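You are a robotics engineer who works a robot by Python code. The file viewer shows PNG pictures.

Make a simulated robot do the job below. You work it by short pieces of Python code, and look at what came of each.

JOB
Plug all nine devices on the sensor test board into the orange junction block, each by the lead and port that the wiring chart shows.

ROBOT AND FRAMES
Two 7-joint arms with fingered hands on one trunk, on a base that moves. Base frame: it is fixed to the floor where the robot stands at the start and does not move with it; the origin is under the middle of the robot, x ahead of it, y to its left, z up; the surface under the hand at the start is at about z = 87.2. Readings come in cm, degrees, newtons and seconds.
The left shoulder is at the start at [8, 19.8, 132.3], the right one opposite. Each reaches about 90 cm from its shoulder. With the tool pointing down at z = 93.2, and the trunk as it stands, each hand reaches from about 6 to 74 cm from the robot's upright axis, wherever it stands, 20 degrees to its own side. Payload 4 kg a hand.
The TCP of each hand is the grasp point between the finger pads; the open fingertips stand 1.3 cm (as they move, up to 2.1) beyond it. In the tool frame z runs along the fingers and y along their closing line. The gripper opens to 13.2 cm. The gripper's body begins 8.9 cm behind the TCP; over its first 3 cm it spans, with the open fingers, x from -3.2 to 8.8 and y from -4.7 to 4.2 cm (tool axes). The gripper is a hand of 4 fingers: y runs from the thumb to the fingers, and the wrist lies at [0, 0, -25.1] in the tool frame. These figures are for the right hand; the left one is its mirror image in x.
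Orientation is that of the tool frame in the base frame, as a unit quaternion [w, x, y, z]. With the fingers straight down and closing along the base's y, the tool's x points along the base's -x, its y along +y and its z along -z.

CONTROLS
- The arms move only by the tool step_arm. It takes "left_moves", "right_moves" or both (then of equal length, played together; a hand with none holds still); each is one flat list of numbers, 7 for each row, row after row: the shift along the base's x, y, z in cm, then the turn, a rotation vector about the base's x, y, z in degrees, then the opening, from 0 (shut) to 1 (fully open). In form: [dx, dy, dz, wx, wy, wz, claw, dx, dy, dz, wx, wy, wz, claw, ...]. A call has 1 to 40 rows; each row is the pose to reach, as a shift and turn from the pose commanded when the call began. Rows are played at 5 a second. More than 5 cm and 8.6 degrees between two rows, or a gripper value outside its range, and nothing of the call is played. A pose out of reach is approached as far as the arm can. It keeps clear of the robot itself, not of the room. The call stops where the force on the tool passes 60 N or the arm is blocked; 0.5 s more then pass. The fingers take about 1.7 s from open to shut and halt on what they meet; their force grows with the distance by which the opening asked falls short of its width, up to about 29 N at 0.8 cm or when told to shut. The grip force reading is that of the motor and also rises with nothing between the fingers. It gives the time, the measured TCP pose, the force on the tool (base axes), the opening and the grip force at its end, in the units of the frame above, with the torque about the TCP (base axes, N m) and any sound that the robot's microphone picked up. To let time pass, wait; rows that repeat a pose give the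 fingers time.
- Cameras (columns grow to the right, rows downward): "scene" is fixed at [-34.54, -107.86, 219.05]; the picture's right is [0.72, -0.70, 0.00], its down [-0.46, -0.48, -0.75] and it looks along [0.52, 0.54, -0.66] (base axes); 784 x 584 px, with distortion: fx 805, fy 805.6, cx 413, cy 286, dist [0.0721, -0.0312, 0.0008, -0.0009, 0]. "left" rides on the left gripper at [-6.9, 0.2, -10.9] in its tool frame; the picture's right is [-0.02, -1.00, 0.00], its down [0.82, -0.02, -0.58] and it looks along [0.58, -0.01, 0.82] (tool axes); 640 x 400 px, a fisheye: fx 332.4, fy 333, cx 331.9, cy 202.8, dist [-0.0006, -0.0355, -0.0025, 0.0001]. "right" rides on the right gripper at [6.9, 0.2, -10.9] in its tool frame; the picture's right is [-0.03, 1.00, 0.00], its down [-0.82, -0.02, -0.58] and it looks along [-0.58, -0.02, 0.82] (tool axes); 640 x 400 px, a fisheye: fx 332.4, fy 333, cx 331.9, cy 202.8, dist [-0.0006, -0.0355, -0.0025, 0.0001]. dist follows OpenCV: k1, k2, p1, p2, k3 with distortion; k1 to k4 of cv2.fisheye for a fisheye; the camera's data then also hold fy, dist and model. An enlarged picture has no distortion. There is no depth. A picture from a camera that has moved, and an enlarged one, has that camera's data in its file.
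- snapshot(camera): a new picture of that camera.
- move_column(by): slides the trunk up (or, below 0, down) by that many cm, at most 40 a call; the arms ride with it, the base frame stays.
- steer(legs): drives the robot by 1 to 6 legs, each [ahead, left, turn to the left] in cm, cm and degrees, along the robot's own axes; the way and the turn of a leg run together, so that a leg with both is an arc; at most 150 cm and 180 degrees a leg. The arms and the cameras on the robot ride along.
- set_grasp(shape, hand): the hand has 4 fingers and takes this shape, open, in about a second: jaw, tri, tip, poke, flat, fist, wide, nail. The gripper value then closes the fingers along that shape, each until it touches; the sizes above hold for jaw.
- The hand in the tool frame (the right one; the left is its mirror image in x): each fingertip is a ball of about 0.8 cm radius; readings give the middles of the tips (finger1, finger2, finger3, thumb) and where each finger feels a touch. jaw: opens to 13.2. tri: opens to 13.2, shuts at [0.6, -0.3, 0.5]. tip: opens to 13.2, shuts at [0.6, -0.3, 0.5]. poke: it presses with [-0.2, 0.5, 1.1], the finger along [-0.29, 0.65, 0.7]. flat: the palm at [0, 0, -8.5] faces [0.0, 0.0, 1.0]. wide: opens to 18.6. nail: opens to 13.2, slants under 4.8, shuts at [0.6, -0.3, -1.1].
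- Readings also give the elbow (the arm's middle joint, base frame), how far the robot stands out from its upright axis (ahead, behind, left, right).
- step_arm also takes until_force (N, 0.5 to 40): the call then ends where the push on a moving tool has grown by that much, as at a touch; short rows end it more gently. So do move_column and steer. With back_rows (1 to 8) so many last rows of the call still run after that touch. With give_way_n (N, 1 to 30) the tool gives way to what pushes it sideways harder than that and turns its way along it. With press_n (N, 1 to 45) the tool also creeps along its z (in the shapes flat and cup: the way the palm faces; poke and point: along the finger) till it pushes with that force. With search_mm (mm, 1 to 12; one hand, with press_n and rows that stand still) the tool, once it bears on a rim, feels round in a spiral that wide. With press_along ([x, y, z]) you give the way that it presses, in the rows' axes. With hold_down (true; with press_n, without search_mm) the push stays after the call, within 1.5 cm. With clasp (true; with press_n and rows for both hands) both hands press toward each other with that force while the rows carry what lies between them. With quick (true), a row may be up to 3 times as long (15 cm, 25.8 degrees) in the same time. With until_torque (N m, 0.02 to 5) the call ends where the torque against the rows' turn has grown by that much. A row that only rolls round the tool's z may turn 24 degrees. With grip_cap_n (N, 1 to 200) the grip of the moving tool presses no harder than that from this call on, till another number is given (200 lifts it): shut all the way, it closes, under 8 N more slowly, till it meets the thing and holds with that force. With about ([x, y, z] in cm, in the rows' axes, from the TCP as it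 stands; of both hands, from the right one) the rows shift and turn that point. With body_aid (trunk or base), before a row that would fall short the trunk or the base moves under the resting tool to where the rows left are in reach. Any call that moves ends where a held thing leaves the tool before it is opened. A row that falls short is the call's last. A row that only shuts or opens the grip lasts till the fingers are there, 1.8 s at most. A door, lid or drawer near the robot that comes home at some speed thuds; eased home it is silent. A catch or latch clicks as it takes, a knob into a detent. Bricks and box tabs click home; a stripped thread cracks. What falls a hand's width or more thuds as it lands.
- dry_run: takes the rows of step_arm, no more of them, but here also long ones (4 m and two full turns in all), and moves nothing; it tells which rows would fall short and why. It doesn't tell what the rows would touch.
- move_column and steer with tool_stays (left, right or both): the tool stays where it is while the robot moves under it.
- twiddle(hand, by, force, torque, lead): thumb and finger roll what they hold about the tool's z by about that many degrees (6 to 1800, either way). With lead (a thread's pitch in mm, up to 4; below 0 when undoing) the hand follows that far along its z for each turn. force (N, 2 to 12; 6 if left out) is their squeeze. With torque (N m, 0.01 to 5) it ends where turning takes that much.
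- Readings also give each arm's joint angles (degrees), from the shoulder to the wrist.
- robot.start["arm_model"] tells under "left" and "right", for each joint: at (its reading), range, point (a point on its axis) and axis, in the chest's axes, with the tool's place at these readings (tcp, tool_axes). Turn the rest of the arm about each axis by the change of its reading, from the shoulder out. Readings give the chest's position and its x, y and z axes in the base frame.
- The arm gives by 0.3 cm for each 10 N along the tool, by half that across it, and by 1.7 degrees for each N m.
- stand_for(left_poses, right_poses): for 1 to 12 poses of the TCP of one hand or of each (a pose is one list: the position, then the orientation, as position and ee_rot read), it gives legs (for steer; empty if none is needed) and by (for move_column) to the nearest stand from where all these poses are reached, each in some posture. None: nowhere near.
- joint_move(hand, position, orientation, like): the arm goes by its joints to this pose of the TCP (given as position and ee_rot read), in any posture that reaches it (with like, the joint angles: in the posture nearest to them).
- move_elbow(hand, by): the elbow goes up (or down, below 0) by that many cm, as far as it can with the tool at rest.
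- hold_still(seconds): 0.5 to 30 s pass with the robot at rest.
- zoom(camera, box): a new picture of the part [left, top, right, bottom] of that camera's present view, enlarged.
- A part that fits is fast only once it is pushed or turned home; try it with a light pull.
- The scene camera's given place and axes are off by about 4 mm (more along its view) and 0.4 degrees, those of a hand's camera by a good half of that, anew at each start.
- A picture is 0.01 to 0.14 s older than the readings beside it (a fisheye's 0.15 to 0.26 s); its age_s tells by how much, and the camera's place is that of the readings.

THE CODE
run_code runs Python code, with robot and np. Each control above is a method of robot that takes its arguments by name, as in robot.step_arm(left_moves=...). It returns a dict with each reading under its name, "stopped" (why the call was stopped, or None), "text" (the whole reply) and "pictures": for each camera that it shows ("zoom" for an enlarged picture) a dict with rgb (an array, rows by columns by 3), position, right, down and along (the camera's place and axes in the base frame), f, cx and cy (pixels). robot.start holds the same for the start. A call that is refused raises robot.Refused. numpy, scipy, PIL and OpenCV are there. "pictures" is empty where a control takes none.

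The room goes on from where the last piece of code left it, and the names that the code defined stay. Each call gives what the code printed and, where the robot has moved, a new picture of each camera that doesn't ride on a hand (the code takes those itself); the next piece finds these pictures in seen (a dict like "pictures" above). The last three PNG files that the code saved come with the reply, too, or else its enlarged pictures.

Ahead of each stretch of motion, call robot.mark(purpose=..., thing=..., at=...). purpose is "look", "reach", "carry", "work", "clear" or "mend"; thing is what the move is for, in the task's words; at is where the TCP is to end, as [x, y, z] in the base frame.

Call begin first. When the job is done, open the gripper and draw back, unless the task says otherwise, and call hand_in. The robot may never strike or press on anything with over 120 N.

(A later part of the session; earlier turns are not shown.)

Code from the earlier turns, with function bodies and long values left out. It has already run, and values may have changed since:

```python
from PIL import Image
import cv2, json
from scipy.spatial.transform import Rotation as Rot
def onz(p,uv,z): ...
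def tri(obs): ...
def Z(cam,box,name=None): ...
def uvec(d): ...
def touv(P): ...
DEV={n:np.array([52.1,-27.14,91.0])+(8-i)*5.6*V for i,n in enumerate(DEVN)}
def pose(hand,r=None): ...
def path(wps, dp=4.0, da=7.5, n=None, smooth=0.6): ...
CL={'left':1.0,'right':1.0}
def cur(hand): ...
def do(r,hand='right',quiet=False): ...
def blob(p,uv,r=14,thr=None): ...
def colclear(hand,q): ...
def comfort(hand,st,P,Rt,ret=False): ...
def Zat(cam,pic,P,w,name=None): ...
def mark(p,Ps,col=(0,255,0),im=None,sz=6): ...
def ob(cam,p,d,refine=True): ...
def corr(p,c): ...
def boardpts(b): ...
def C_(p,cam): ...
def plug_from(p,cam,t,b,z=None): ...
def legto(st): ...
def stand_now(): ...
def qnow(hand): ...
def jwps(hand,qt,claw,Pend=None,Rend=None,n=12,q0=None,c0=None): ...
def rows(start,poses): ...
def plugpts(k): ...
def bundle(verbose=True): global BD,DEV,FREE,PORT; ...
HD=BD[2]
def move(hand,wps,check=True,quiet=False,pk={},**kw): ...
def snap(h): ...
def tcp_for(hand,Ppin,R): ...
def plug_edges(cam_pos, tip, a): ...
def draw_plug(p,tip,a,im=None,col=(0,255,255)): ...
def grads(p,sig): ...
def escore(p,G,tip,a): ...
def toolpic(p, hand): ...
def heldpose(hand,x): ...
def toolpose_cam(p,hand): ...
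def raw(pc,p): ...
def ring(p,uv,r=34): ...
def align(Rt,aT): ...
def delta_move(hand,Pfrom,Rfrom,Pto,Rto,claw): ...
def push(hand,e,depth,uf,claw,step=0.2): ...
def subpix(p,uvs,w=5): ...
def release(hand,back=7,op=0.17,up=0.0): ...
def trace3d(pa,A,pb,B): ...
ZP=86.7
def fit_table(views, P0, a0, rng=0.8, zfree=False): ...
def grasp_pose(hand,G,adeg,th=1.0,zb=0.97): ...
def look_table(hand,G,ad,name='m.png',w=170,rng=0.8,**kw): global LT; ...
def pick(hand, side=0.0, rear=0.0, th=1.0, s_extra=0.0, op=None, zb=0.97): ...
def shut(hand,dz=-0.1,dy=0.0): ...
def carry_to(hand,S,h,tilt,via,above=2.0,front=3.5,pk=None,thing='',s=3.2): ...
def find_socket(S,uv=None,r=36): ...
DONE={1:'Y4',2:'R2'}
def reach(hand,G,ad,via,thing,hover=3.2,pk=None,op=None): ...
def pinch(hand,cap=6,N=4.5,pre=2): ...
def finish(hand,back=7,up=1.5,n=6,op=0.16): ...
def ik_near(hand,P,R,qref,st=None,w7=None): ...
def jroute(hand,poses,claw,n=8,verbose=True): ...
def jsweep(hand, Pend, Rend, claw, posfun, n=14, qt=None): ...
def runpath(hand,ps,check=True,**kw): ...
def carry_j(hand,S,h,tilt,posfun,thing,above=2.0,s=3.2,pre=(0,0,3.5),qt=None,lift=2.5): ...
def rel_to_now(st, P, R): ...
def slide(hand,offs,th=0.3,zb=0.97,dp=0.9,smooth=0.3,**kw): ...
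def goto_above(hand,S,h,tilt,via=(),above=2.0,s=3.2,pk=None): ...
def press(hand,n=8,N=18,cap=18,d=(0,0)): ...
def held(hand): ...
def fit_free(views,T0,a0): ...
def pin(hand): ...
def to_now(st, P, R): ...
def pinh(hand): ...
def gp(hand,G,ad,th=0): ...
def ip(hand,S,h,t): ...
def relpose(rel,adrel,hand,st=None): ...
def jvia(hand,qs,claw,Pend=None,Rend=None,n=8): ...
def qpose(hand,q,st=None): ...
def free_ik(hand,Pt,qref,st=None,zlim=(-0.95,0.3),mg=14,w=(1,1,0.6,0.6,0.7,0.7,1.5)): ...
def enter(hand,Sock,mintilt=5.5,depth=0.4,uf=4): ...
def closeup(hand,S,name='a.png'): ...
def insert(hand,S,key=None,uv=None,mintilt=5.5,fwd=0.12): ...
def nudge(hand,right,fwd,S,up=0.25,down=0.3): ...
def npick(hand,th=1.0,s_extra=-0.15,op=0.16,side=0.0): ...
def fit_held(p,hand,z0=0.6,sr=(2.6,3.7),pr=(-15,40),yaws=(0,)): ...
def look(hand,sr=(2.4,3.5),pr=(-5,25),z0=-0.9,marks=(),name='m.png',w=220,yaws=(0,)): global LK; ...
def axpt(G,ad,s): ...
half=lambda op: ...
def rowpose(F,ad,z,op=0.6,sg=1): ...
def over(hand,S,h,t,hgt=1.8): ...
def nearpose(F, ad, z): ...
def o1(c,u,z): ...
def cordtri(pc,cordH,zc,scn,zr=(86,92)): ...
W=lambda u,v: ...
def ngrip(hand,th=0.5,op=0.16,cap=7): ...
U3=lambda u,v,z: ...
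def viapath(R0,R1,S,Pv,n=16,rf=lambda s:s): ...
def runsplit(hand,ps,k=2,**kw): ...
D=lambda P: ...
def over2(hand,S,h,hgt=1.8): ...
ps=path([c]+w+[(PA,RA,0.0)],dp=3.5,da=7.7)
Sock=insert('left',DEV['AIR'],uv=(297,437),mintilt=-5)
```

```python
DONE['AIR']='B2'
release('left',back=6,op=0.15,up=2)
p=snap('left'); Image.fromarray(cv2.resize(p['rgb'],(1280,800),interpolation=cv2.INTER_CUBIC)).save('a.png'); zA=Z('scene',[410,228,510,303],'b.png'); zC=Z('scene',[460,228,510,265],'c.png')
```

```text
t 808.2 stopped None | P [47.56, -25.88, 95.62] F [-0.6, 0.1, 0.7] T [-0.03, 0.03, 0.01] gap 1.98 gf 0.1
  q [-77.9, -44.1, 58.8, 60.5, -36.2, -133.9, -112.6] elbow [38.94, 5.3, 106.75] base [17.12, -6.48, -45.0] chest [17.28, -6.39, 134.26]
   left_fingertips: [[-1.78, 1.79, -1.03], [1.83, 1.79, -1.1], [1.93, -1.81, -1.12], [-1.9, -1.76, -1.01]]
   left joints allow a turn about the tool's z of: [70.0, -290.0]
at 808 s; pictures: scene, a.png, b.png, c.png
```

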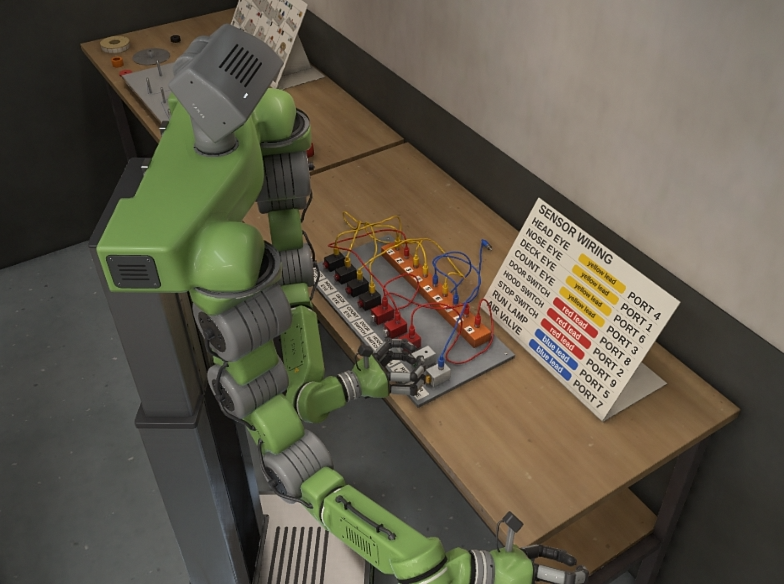

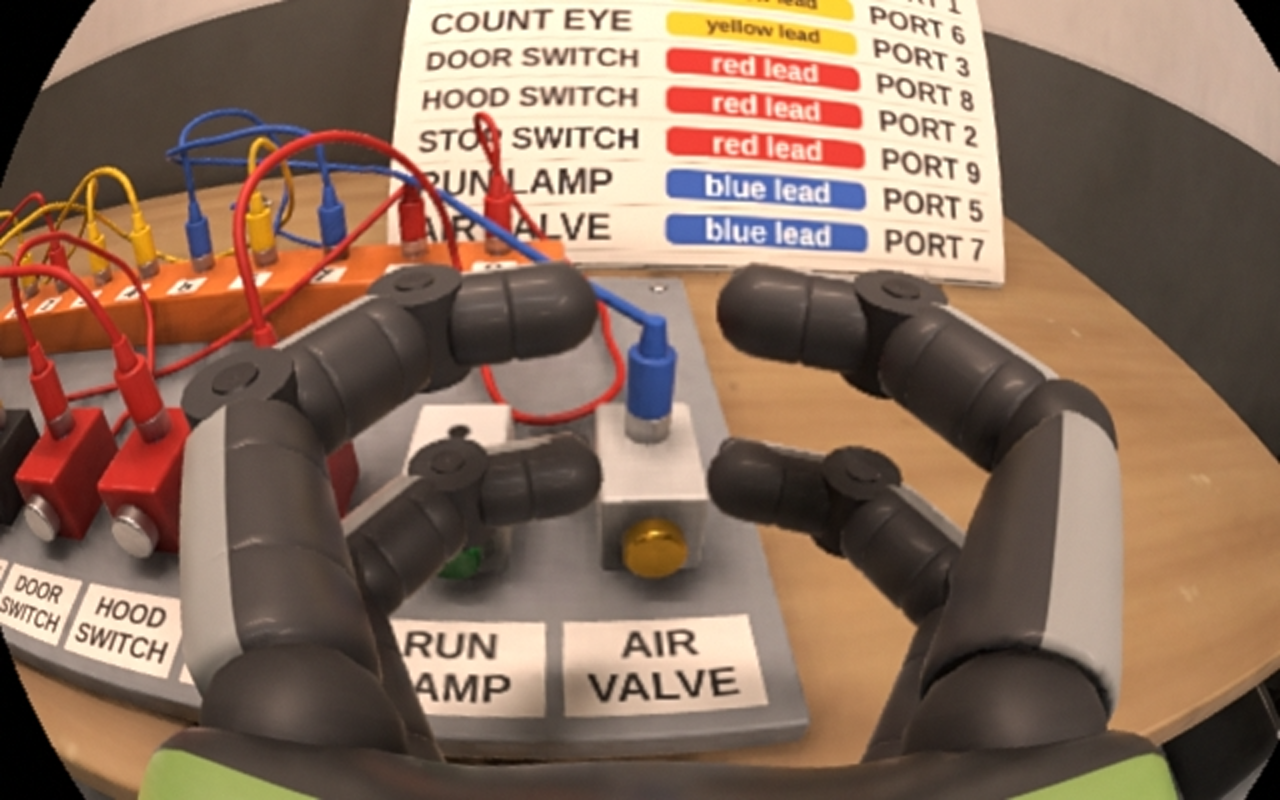

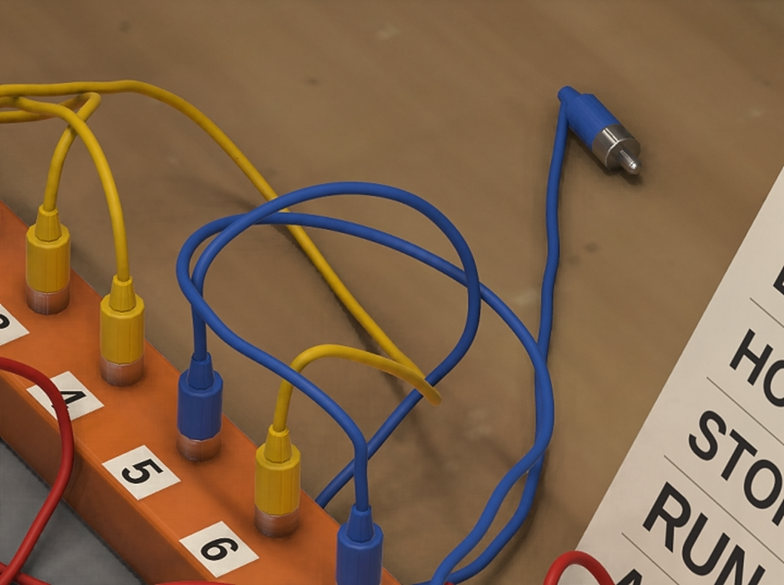

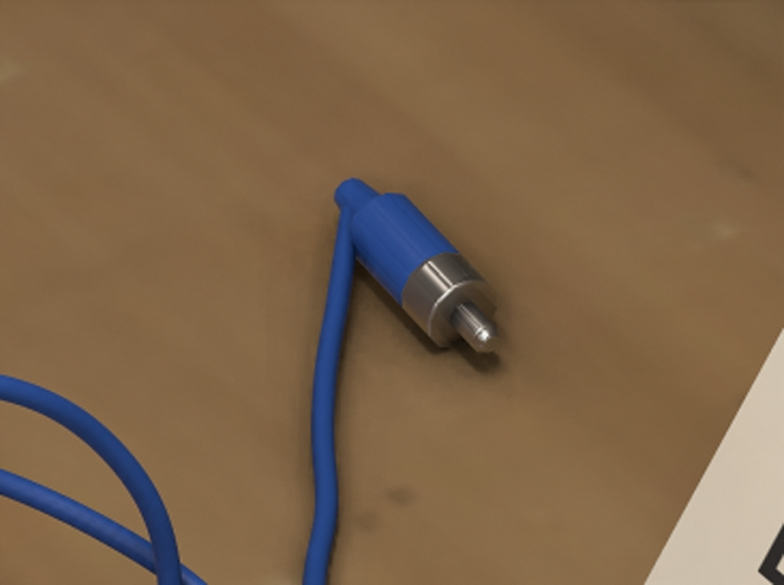

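```python
zc=C_(zC,'scene'); cp=onz(zc,[(347,215),(338,290),(327,370),(321,440),(326,500),(315,580)],86.2); print([touv(x).round(1)[:2].tolist() for x in cp])
B=o1(zc,(350,190),86.45); T=o1(zc,(486,340),87.2); print('boot',touv(B),'tip',touv(T),np.linalg.norm(T-B))
cp2=onz(C_(zA,'scene'),[(548,300),(542,370),(533,470),(510,530),(460,575)],86.2); print([touv(x).round(1)[:2].tolist() for x in cp2])
dd=[np.linalg.norm((x-B)[:2]) for x in cp]; print(np.round(dd,1))
allc=np.r_[cp,cp2[1:]]; ds=np.linalg.norm((allc-B)[:,:2],axis=1)
cpt=lambda s: np.array([np.interp(s,ds,allc[:,k]) for k in range(3)])
Fp,Np=cpt(5.4),cpt(9.0); adc=np.degrees(np.arctan2(*(Fp-Np)[[1,0]])); print(touv(Fp),touv(Np),adc-HD)
Ph,Rh=grasp_pose('left',Fp,adc,0,1.3); Ph=Ph+[0,0,3.5]; st=stand_now(); qt=comfort('left',st,Ph,Rh,True); print(qt)
w=jsweep('left',Ph,Rh,0.16,[(U3(5.5,42,103),0.12),(U3(14,52,110),0.35),(U3(28,66,111),0.62),(U3(42,72,103),0.86)],n=16,qt=np.array(qt[1],float))
c=cur('left'); ps=path([c]+w,dp=4,da=8); print(len(ps)); print(robot.dry_run(left_moves=rows(c,ps))['text'])
print([(touv(P).round(0).tolist(),R[:,2].round(1).tolist(),R[:,0].round(1).tolist()) for P,R,_ in ps[::3]])
```

```text
[[48.9, 74.3], [47.5, 72.8], [46.0, 71.1], [44.8, 69.7], [43.9, 68.4], [42.5, 66.8]]
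boot [49.13 74.6  86.45] tip [47.96 69.33 87.2 ] 5.453052589575701
[[42.2, 66.4], [39.9, 63.7], [36.7, 60.0], [34.4, 58.1], [31.9, 57.3]]
[ 0.4  2.5  4.7  6.6  8.1 10.2]
[45.54 70.57 86.2 ] [43.32 67.73 86.2 ] 51.951374144154045
(39, [37, 26, 30, 44, 44, -125, 3])
q [ -77.9  -44.1   58.8   60.5  -36.2 -133.9 -112.6] -> [  37.   26.   30.   44.   44. -125.    3.]
31
left hand would fall short: row 6, 7, 8, 9, 10, 11, 12, 13, 14, 15, 16, 17, 18, 19, 20, 21 (row 6: joint 3, 6 at its end (1 is at the shoulder); short by 2.1 cm and 7.0 degrees; another posture of the arm reaches the last pose; with body_aid the robot looks for a place from which the rows are in reach)
left fingertips at the last pose, as now bent (base frame): [[89.9, -8.0, 90.6], [92.6, -5.6, 90.7], [90.2, -2.9, 90.7], [87.4, -5.4, 90.6]]
[([6.0, 41.0, 97.0], [1.0, -0.2, -0.0], [-0.0, -0.1, -1.0]), ([6.0, 43.0, 103.0], [1.0, 0.0, -0.2], [-0.2, -0.3, -0.9]), ([10.0, 47.0, 107.0], [0.9, 0.2, -0.4], [-0.2, -0.6, -0.8]), ([14.0, 52.0, 109.0], [0.8, 0.4, -0.5], [-0.0, -0.8, -0.6]), ([19.0, 57.0, 110.0], [0.6, 0.5, -0.6], [0.2, -0.9, -0.4]), ([24.0, 62.0, 111.0], [0.4, 0.5, -0.7], [0.5, -0.8, -0.3]), ([29.0, 66.0, 110.0], [0.3, 0.5, -0.8], [0.8, -0.6, -0.1]), ([34.0, 69.0, 107.0], [0.1, 0.4, -0.9], [0.9, -0.3, -0.0]), ([40.0, 71.0, 104.0], [0.0, 0.3, -1.0], [1.0, 0.0, 0.0]), ([43.0, 71.0, 97.0], [-0.0, 0.1, -1.0], [0.9, 0.4, 0.0]), ([44.0, 69.0, 90.0], [0.0, -0.0, -1.0], [0.8, 0.7, -0.0])]
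at 808 s; pictures: scene
```

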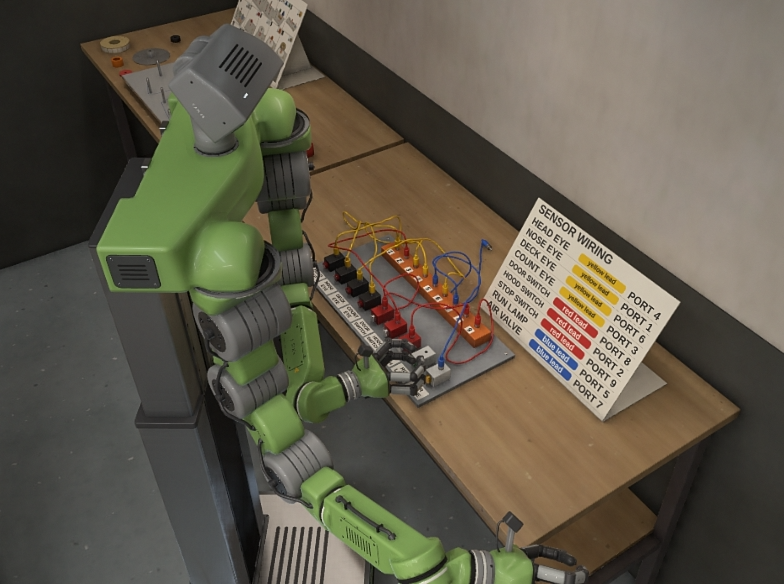

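```python
Fp,Np=cpt(6.0),cpt(9.6); adc=np.degrees(np.arctan2(*(Fp-Np)[[1,0]]))
Ph,Rh=grasp_pose('left',Fp,adc,0,1.3); Ph=Ph+[0,0,3.5]
c=cur('left')
for via in ([(U3(8,42,103),0.06),(U3(18,46,108),0.25),(U3(29,60,110),0.52),(U3(41,71,104),0.82)],[(U3(8,42,102.5),0.03),(U3(20,46,107),0.2),(U3(31,61,108),0.48),(U3(42,71,103),0.8)]):
    w=jsweep('left',Ph,Rh,0.16,via,n=32,qt=np.array(qt[1],float))
    ps=path([c]+w,dp=4,da=8); d=robot.dry_run(left_moves=rows(c,ps))['text']; print(len(ps),d)
    if 'every row' in d: break
print([(touv(P).round(0).tolist(),R[:,2].round(1).tolist()) for P,R,_ in ps[::2]])
```

```text
q [ -77.9  -44.1   58.8   60.5  -36.2 -133.9 -112.6] -> [  37.   26.   30.   44.   44. -125.    3.]
32 every row is in reach
left fingertips at the last pose, as now bent (base frame): [[89.4, -8.4, 90.6], [92.1, -6.0, 90.7], [89.8, -3.3, 90.7], [87.0, -5.7, 90.6]]
[([7.0, 41.0, 98.0], [1.0, -0.3, -0.0]), ([9.0, 42.0, 103.0], [1.0, -0.1, -0.1]), ([13.0, 44.0, 105.0], [1.0, 0.0, -0.2]), ([16.0, 45.0, 107.0], [0.9, 0.2, -0.3]), ([20.0, 48.0, 108.0], [0.8, 0.3, -0.4]), ([22.0, 52.0, 109.0], [0.7, 0.4, -0.5]), ([25.0, 55.0, 109.0], [0.6, 0.5, -0.6]), ([28.0, 58.0, 110.0], [0.5, 0.5, -0.7]), ([30.0, 61.0, 109.0], [0.4, 0.5, -0.8]), ([33.0, 63.0, 108.0], [0.3, 0.5, -0.8]), ([35.0, 66.0, 107.0], [0.2, 0.4, -0.9]), ([38.0, 68.0, 106.0], [0.1, 0.4, -0.9]), ([40.0, 70.0, 104.0], [0.1, 0.3, -0.9]), ([42.0, 70.0, 101.0], [0.0, 0.2, -1.0]), ([43.0, 70.0, 96.0], [-0.0, 0.1, -1.0]), ([44.0, 69.0, 91.0], [-0.0, 0.0, -1.0])]
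at 808 s; pictures: scene
```

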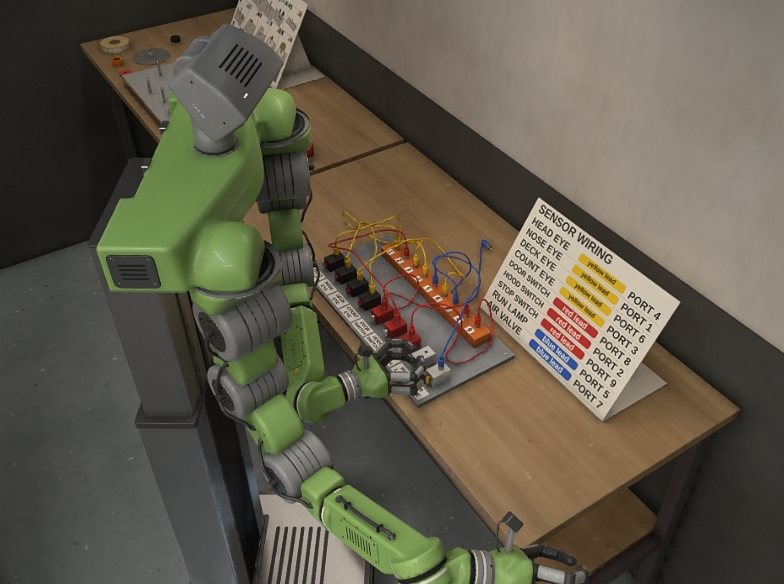

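```python
w=jsweep('left',Ph,Rh,0.16,[(U3(8.5,41.5,104.5),0.05),(U3(19.5,46,110),0.25),(U3(30,61,110.5),0.52),(U3(41,71,104),0.82)],n=32,qt=np.array(qt[1],float))
ps2=path([c]+w,dp=4,da=8); d=robot.dry_run(left_moves=rows(c,ps2))['text']; print(len(ps2),d.split('\n')[0])
robot.mark(purpose="reach",thing="port 5 blue lead's cord, to lay its plug straight",at=Ph.round(1).tolist())
r=runpath('left',ps2 if 'every row' in d else ps)
p=snap('left'); Image.fromarray(cv2.resize(p['rgb'],(1280,800),interpolation=cv2.INTER_CUBIC)).save('a.png')
```

```text
q [ -77.9  -44.1   58.8   60.5  -36.2 -133.9 -112.6] -> [  37.   26.   30.   44.   44. -125.    3.]
33 every row is in reach
t 815.8 stopped None | P [89.47, -5.88, 89.49] F [-0.5, -0.7, 0.6] T [0.02, 0.0, -0.01] gap 2.07 gf 0.0
  q [36.7, 18.6, 57.4, 15.2, 36.3, -111.1, -4.9] elbow [59.18, -0.92, 117.56] base [17.12, -6.48, -45.0] chest [17.45, -6.37, 134.19]
   left_fingertips: [[-1.75, 1.92, -1.05], [1.79, 1.81, -1.04], [1.93, -1.81, -1.12], [-1.88, -1.86, -1.02]]
   left joints allow a turn about the tool's z of: [180.0, -180.0]
at 816 s; pictures: scene, a.png
```

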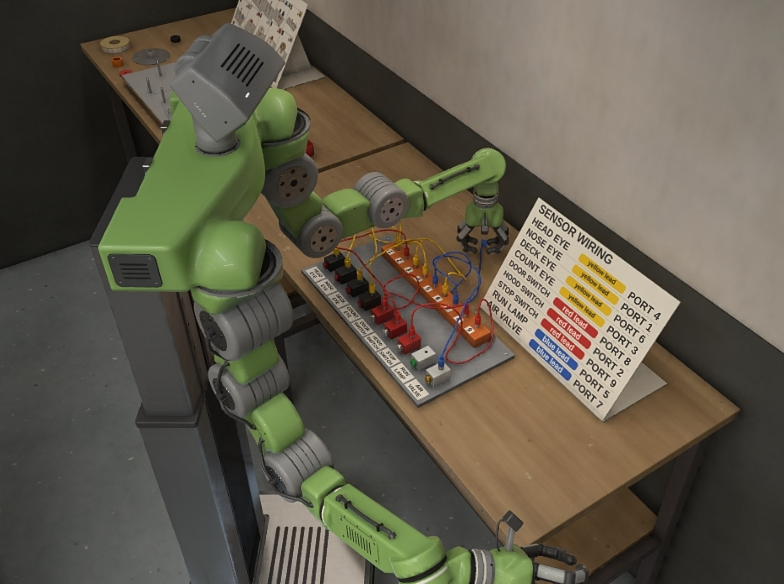

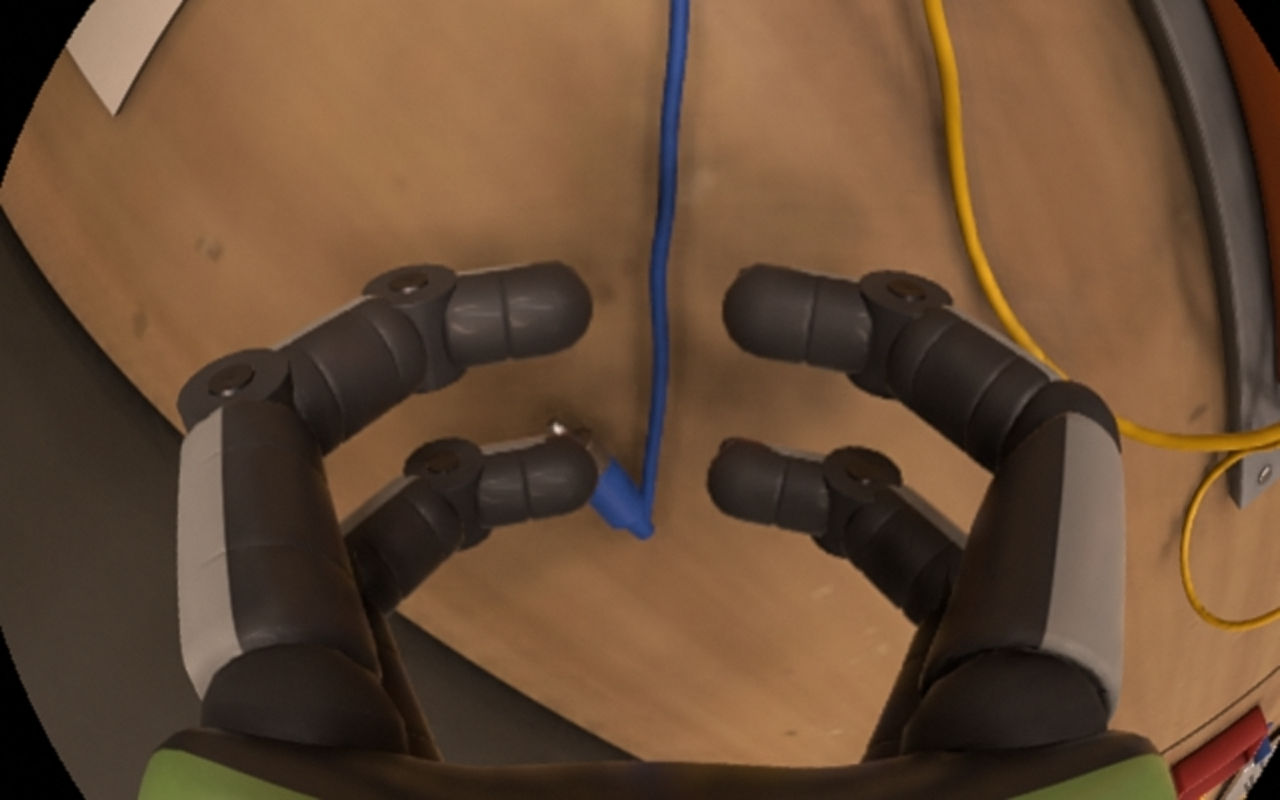

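```python
pc=C_(p,'left'); zc=C_(zC,'scene'); Pcam,Rcam=toolpose_cam(p,'left')
cp=onz(pc,np.array([(648,500),(655,440),(661,370),(659,290),(664,220),(672,130),(679,30)],float)/2,86.18)
B,_=tri([(pc,(323,266)),(zc,(350,190))]); T,_=tri([(pc,(277.5,213)),(zc,(486,340))]); print(touv(B),touv(T),np.linalg.norm(T-B))
a=uvec(adc); l=uvec(adc+90); f=lambda x:(round(float((x-Fp)@a),2),round(float((x-Fp)@l),2),round(float(x[2]),2))
print([f(x) for x in cp],f(B),f(T),f(Pcam))
```

```text
[48.2  73.44 87.62] [48.14 69.53 86.99] 3.9605917972955567
[(4.63, -0.33, 86.18), (2.41, -0.16, 86.18), (0.18, -0.05, 86.18), (-2.04, -0.15, 86.18), (-3.78, -0.07, 86.18), (-5.85, 0.04, 86.18), (-8.05, 0.13, 86.18)] (4.5, -0.33, 87.62) (1.4, -2.71, 86.99) (-1.76, -0.19, 89.47)
at 816 s; pictures: none, as the robot has not moved
```

```python
LT=dict(G=np.array([*(Fp-l*0.08+a*0.1)[:2],ZP]),ad=adc,Pc=Pcam,Rc=Rcam,p=p)
ngrip('left',th=0.0,op=0.14,cap=7);
```

```text
t 818.9 stopped None | P [89.54, -5.75, 85.92] F [-1.1, 0.4, 3.1] T [0.0, 0.03, 0.0] gap 0.01 gf 7.2
  q [36.7, 20.2, 51.0, 15.8, 33.4, -105.2, -7.9] elbow [59.19, -1.27, 116.48] base [17.12, -6.49, -45.0] chest [17.31, -6.41, 134.28]
   left_fingertips: [[-1.84, 0.43, -0.93], [1.72, 0.47, -1.08], [1.76, -0.48, -1.11], [-1.89, -0.68, -0.96]]
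   left joints allow a turn about the tool's z of: [170.0, -180.0]
at 819 s; pictures: scene, a.png
```

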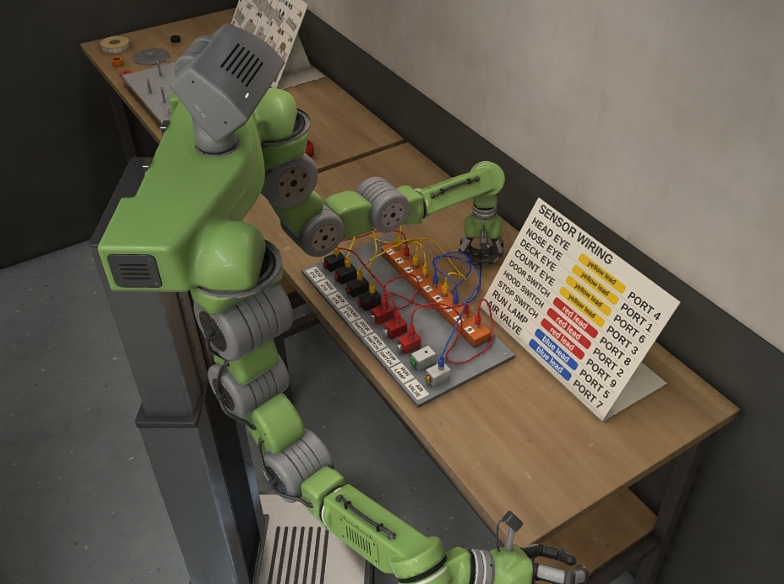

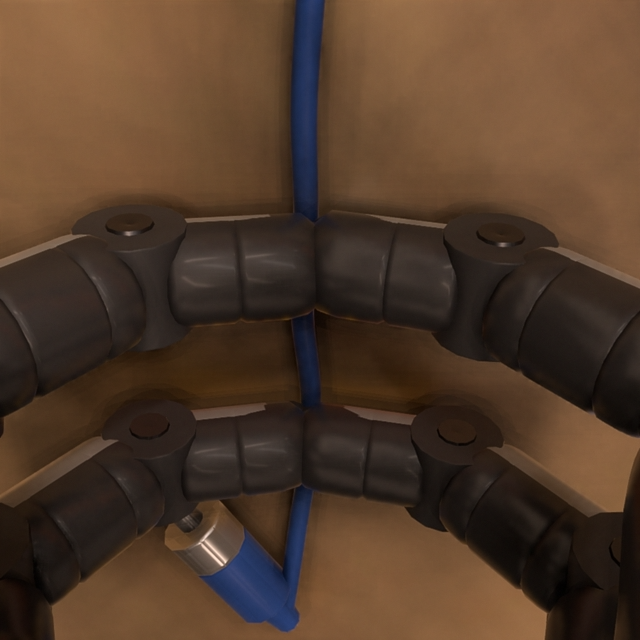

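```python
c=cur('left')
r=move('left',[(c[0]+[0,0,2.0],c[1],0.0)],pk=dict(dp=0.8,da=4))
p=snap('left'); Zat('left',p,pose('left')[0],300,'a.png'); zA=Z('scene',[450,225,510,270],'b.png')
```

```text
t 820.3 stopped None | P [89.37, -5.83, 87.89] F [-0.3, 0.2, -1.0] T [-0.04, 0.0, 0.01] gap 0.01 gf 6.9
  q [36.7, 18.9, 55.0, 15.4, 35.0, -108.4, -6.3] elbow [59.22, -1.46, 117.05] base [17.12, -6.48, -45.0] chest [17.4, -6.31, 134.16]
   left_fingertips: [[-1.75, 0.37, -1.02], [1.72, 0.47, -1.08], [1.77, -0.39, -1.1], [-1.88, -0.64, -1.1]]
   left joints allow a turn about the tool's z of: [170.0, -180.0]
at 820 s; pictures: scene, a.png, b.png
```

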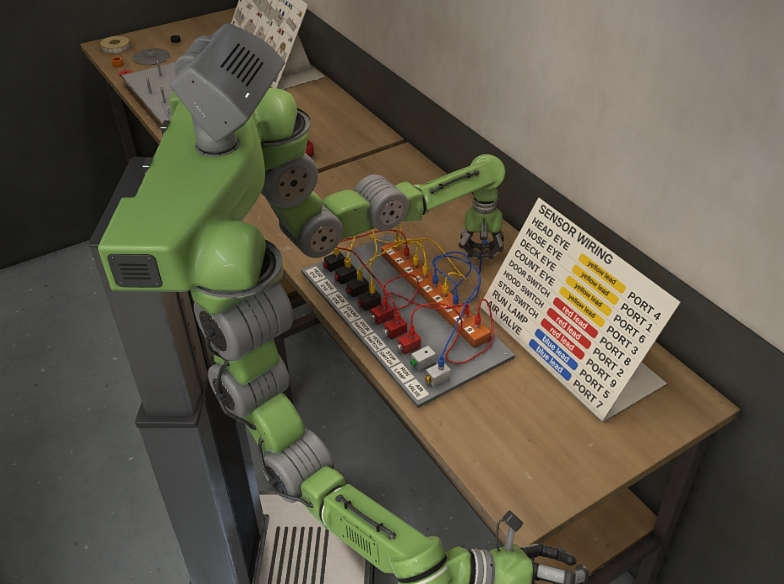

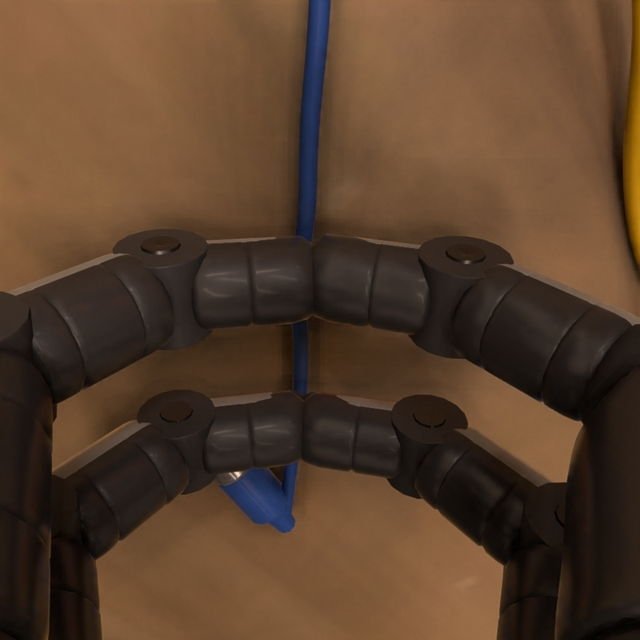

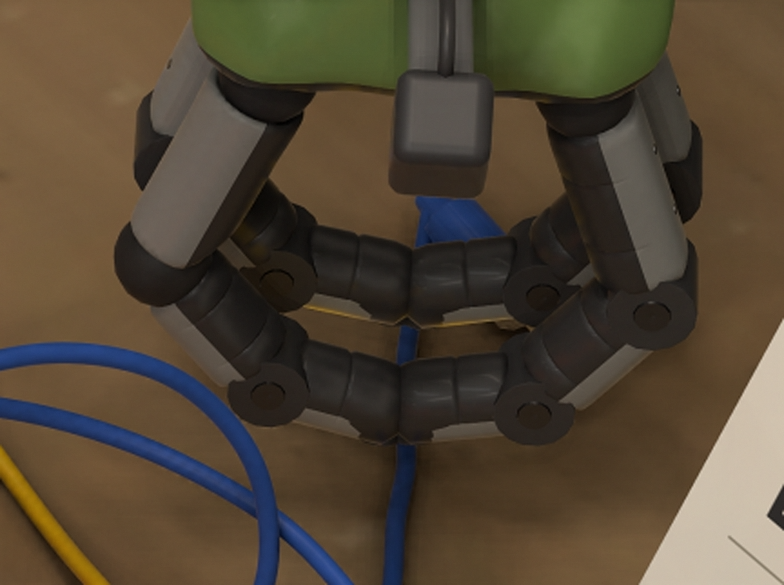

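```python
zc=C_(zC,'scene'); (G1,a1),L_=plug_from(zC,'scene',(486,340),(350,190),z=86.8); print(touv(G1),a1-HD,L_)
Gf,af,pf,sc,tip,a3=fit_table([zc],G1*[1,1,0]+[0,0,ZP],a1,0.6); print(touv(Gf),af-HD,pf,sc)
Image.fromarray(draw_plug(zc,tip,a3)).save('a.png')
st=stand_now()
for th in (0,5): print(comfort('left',st,*grasp_pose('left',Gf,af,th,1.3),True))
Ph,Rh=grasp_pose('left',Gf,af,3,1.3); Ph=Ph+[0,0,3.8]; c=cur('left')
Rm=Rot.from_rotvec([0,0,-76],degrees=True).as_matrix()@c[1]
ps=path([c,(c[0]+[0,0,2.2],Rot.from_rotvec([0,0,-8],degrees=True).as_matrix()@c[1],0.03),((c[0]+Ph)/2+[0,0,1.8],Rm,0.1),(Ph,Rh,0.14)],dp=2,da=8); print(len(ps),robot.dry_run(left_moves=rows(c,ps))['text'])
```

```text
[48.66 72.81 86.8 ] -97.06182559986111 4.589807669601582
[48.65 72.74 86.77] -94.84693437037065 1.748081411989142 2.5448039426120688
(13, [42, 55, -8, 41, 34, -106, -159])
(9, [44, 54, 0, 29, 37, -103, -163])
20 every row is in reach
left fingertips at the last pose, as now bent (base frame): [[95.6, 1.0, 90.8], [94.5, -2.4, 91.0], [95.4, -2.6, 91.1], [96.6, 0.9, 90.8]]
at 820 s; pictures: scene, a.png
```

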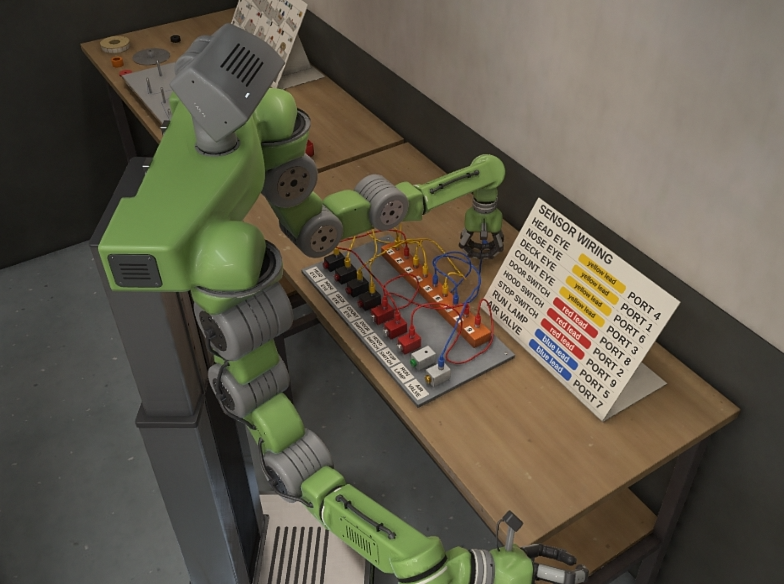

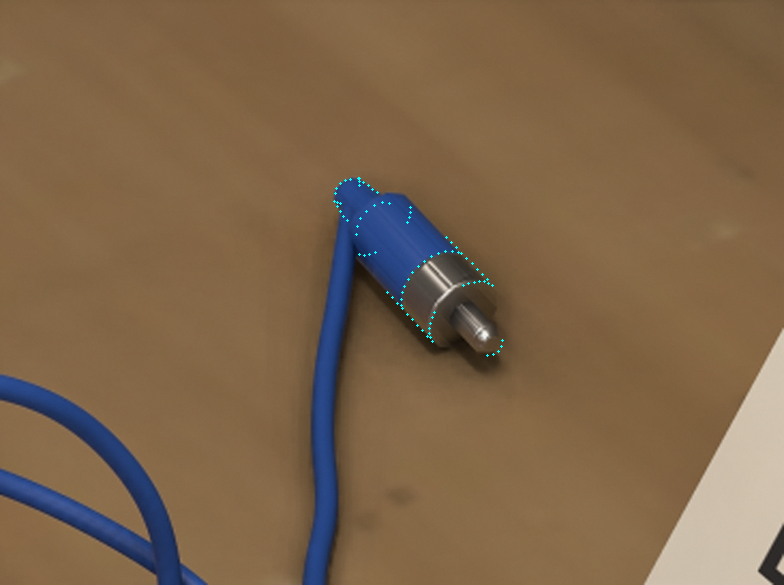

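```python
Ph,Rh=grasp_pose('left',Gf,af,1,1.3); Ph=Ph+[0,0,3.5]
ps=path([c,(c[0]+[0,0,2.0],Rot.from_rotvec([0,0,-8],degrees=True).as_matrix()@c[1],0.03),((c[0]+Ph)/2+[0,0,1.6],Rm,0.1),(Ph,Rh,0.14)],dp=2,da=8)
robot.mark(purpose="mend",thing="port 5 blue lead's free plug, pinched as it lies since the cord could not be picked up",at=Ph.round(1).tolist())
r=runpath('left',ps)
look_table('left',Gf,af,name='a.png',w=170,rng=0.6);
```

```text
t 824.7 stopped None | P [95.62, -0.76, 89.54] F [-0.3, 0.8, -0.8] T [0.03, 0.03, -0.01] gap 1.7 gf 0.1
  q [42.8, 43.0, 22.1, 25.6, 37.4, -111.0, -157.3] elbow [65.18, 1.07, 118.0] base [17.12, -6.48, -45.0] chest [17.45, -6.29, 134.16]
   left_fingertips: [[-1.77, 1.72, -1.07], [1.82, 1.69, -1.05], [1.81, -1.72, -0.98], [-1.86, -1.67, -1.14]]
   left joints allow a turn about the tool's z of: [10.0, -330.0]
plug [94.85 -2.56 86.72] head -108.1 pitch -0.1 score 2.69 shift [-0.02  0.05 -0.05]
at 825 s; pictures: scene, a.png
```

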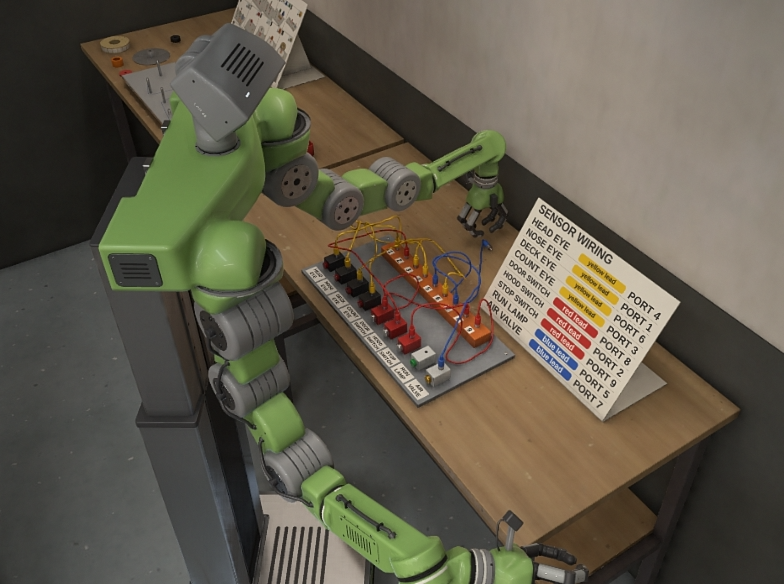

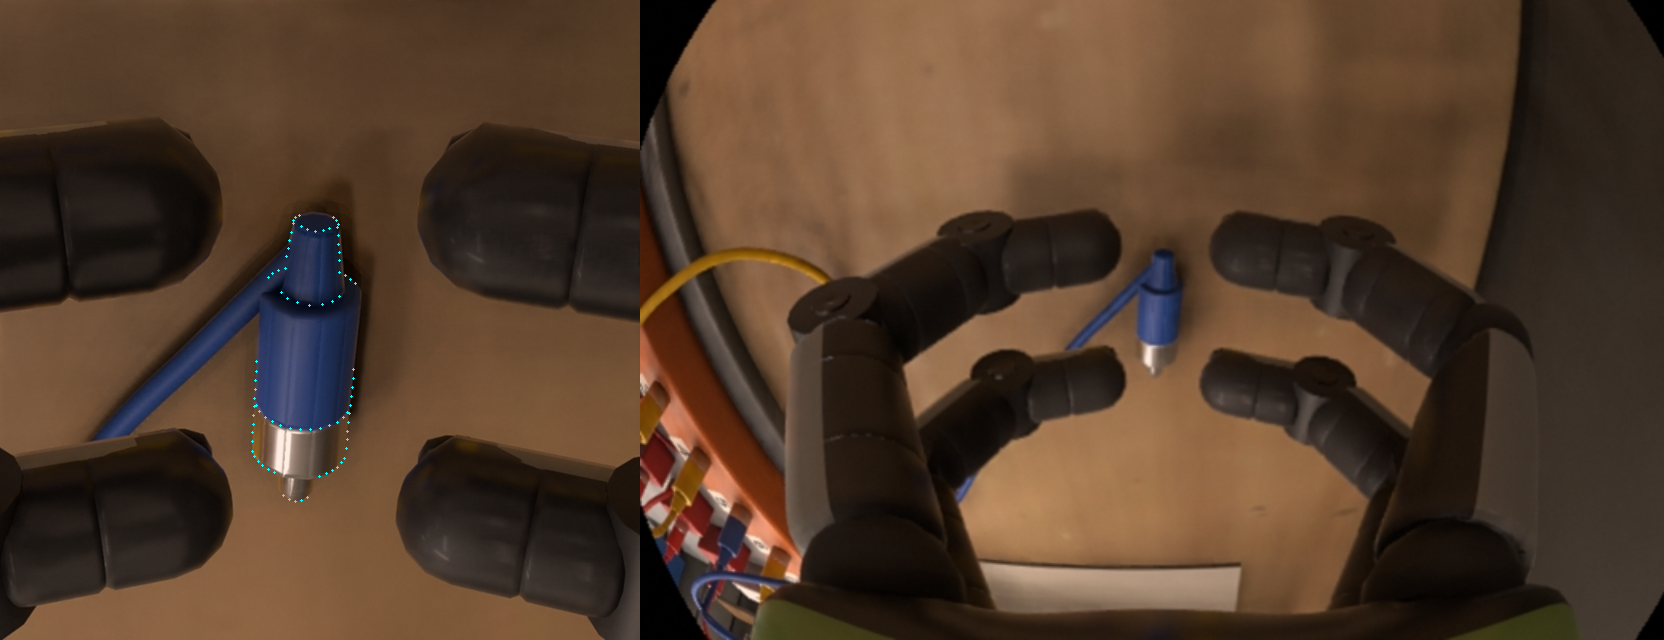

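```python
G,ad=LT['G'].copy(),LT['ad']; G[2]=ZP; Pg,Rg=grasp_pose('left',G+uvec(ad)*0.15,ad-4,1.0,1.3)
D=lambda P: delta_move('left',LT['Pc'],LT['Rc'],P,Rg,0.135)
r=move('left',[D(Pg+[0,0,1.6]),D(Pg)],pk=dict(dp=0.9,da=4,smooth=0.25))
look_table('left',G,ad,name='a.png',w=200,rng=0.5);
```

```text
t 826.0 stopped None | P [95.43, -1.22, 86.23] F [0.5, -1.0, 0.5] T [0.02, -0.02, 0.02] gap 1.73 gf 0.1
  q [42.2, 46.9, 13.7, 24.6, 33.0, -103.2, -166.9] elbow [65.11, 0.7, 117.69] base [17.12, -6.48, -45.0] chest [17.44, -6.29, 134.16]
   left_fingertips: [[-1.77, 1.72, -1.07], [1.82, 1.69, -1.05], [1.81, -1.72, -0.98], [-1.86, -1.67, -1.14]]
   left joints allow a turn about the tool's z of: [0.0, -340.0]
plug [95.09 -2.43 86.71] head -108.0 pitch 1.1 score 2.56 shift [0.24 0.14 0.01]
at 826 s; pictures: scene, a.png
```

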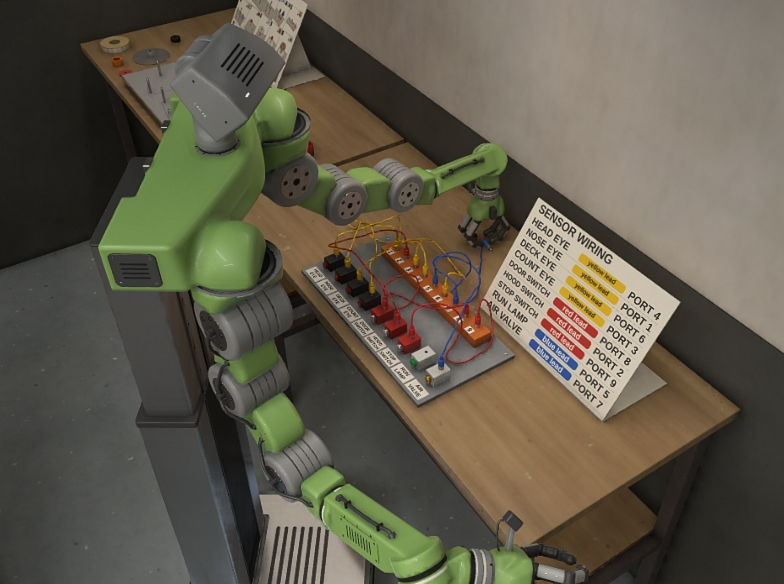

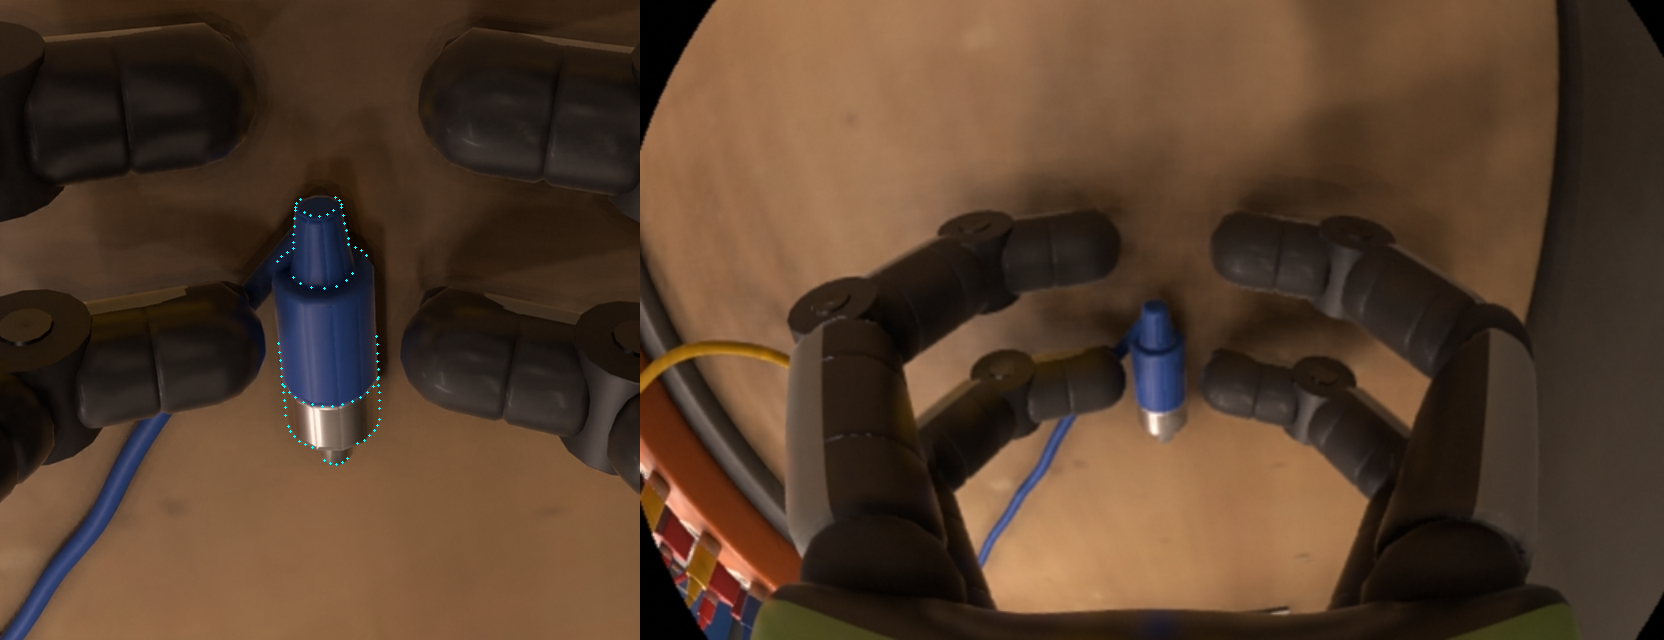

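```python
a=uvec(LT['ad']); far=LT['Pc']+LT['Rc']@pin('left'); s_now=3.2-(far-LT['G'])@a; print(s_now,far)
d=-a*(3.0-s_now)
r=do(robot.step_arm(left_moves=[float(d[0]),float(d[1]),0,0,0,0,0.135]*2+[float(d[0]),float(d[1]),0,0,0,0,0.0]*2,press_n=2.5,press_along=[0,0,-1],grip_cap_n=12),'left'); CL['left']=0.0
look('left',sr=(2.5,3.6),pr=(-9,9),z0=-0.9,w=220,yaws=(-10,-5,0,5,10));
```

```text
2.784577430651603 [95.03 -2.84 87.36]
t 828.1 stopped None | P [95.56, -0.89, 86.02] F [0.2, 0.1, 0.6] T [0.0, 0.03, -0.01] gap 0.0 gf 12.2
  q [42.4, 47.5, 12.7, 24.3, 32.6, -102.3, -167.6] elbow [65.64, 0.74, 117.76] base [17.12, -6.48, -45.0] chest [17.41, -6.28, 134.16]
   left_fingertips: [[-1.83, 0.47, -0.96], [1.8, 1.34, -1.13], [1.84, -1.31, -1.16], [-1.82, -0.61, -0.97]]
   left_touch: [-, [1.85, 0.68, -1.15], [1.75, -0.57, -1.04], -]
   left joints allow a turn about the tool's z of: [0.0, -340.0]
held s,pitch,y,yaw,z [ 2.89 -6.81  0.02  5.05 -0.89] score 2.48 | tip [93.69 -5.31 87.08] axis [-0.45 -0.88  0.13]
at 828 s; pictures: scene, m.png
```

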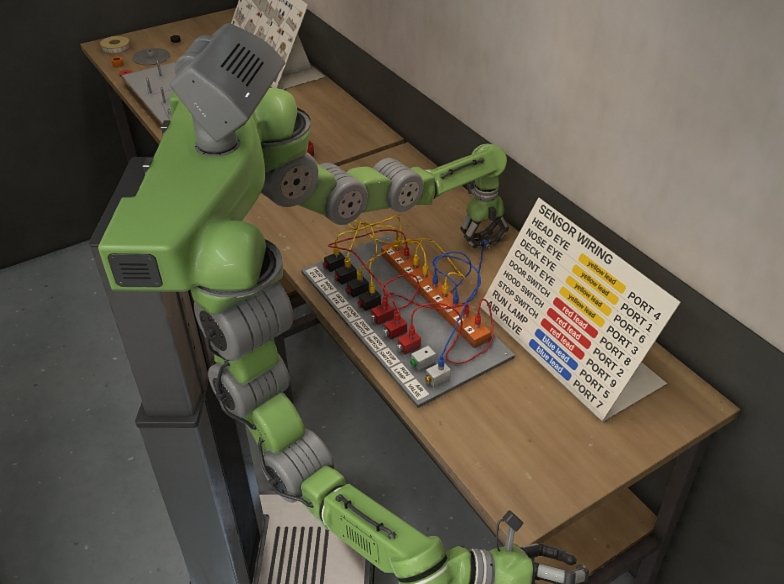

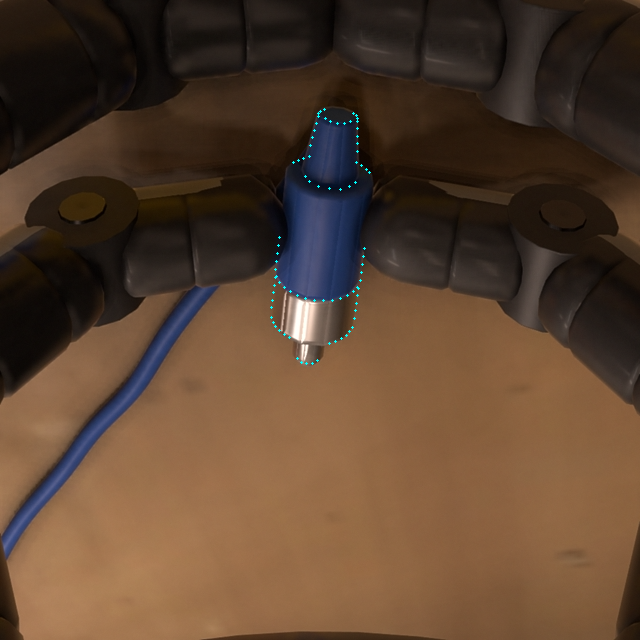

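```python
c=cur('left'); PR,RR=over2('left',DEV['RUN'],0); st=stand_now(); print(comfort('left',st,PR,RR,True),comfort('left',st,*over('left',DEV['RUN'],0,-3),True))
robot.mark(purpose="carry",thing="port 5 blue lead's plug to the RUN LAMP",at=PR.round(1).tolist())
do(robot.step_arm(left_moves=[0,0,0,0,0,0,0.0]*2,grip_cap_n=18),'left',quiet=True)
R1=Rot.from_rotvec([0,0,14],degrees=True).as_matrix()@c[1]; P1=c[0]+uvec(HD+180)*3+[0,0,11]
r=move('left',[(c[0]+[0,0,2],c[1],0.0),(P1,R1,0.0)],pk=dict(dp=2.2,da=5))
look('left',sr=(2.5,3.6),pr=(-15,9),z0=-0.9,w=260,yaws=(0,5)); zA=Z('scene',[410,200,530,290],'b.png')
```

```text
(22, [-65, -31, 18, 93, -52, -124, -122]) (22, [-64, -27, 10, 101, -50, -122, -132])
t 830.9 stopped None | P [92.64, -0.49, 96.99] F [-0.7, -0.1, -0.8] T [0.03, 0.0, 0.05] gap 0.0 gf 17.6
  q [42.8, 28.2, 46.7, 28.7, 48.0, -130.2, -138.7] elbow [61.87, 1.27, 118.35] base [17.12, -6.48, -45.0] chest [17.41, -6.29, 134.16]
   left_fingertips: [[-1.81, 0.37, -1.01], [1.82, 1.18, -1.34], [1.91, -1.21, -1.21], [-1.83, -0.51, -1.07]]
   left_touch: [-, [1.81, 0.64, -1.12], [1.8, -0.7, -1.02], -]
   left joints allow a turn about the tool's z of: [40.0, -320.0]
held s,pitch,y,yaw,z [ 2.93 -5.94  0.01  2.7  -0.9 ] score 3.17 | tip [91.79 -5.19 98.22] axis [-0.19 -0.98  0.12]
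at 831 s; pictures: scene, m.png, b.png
```

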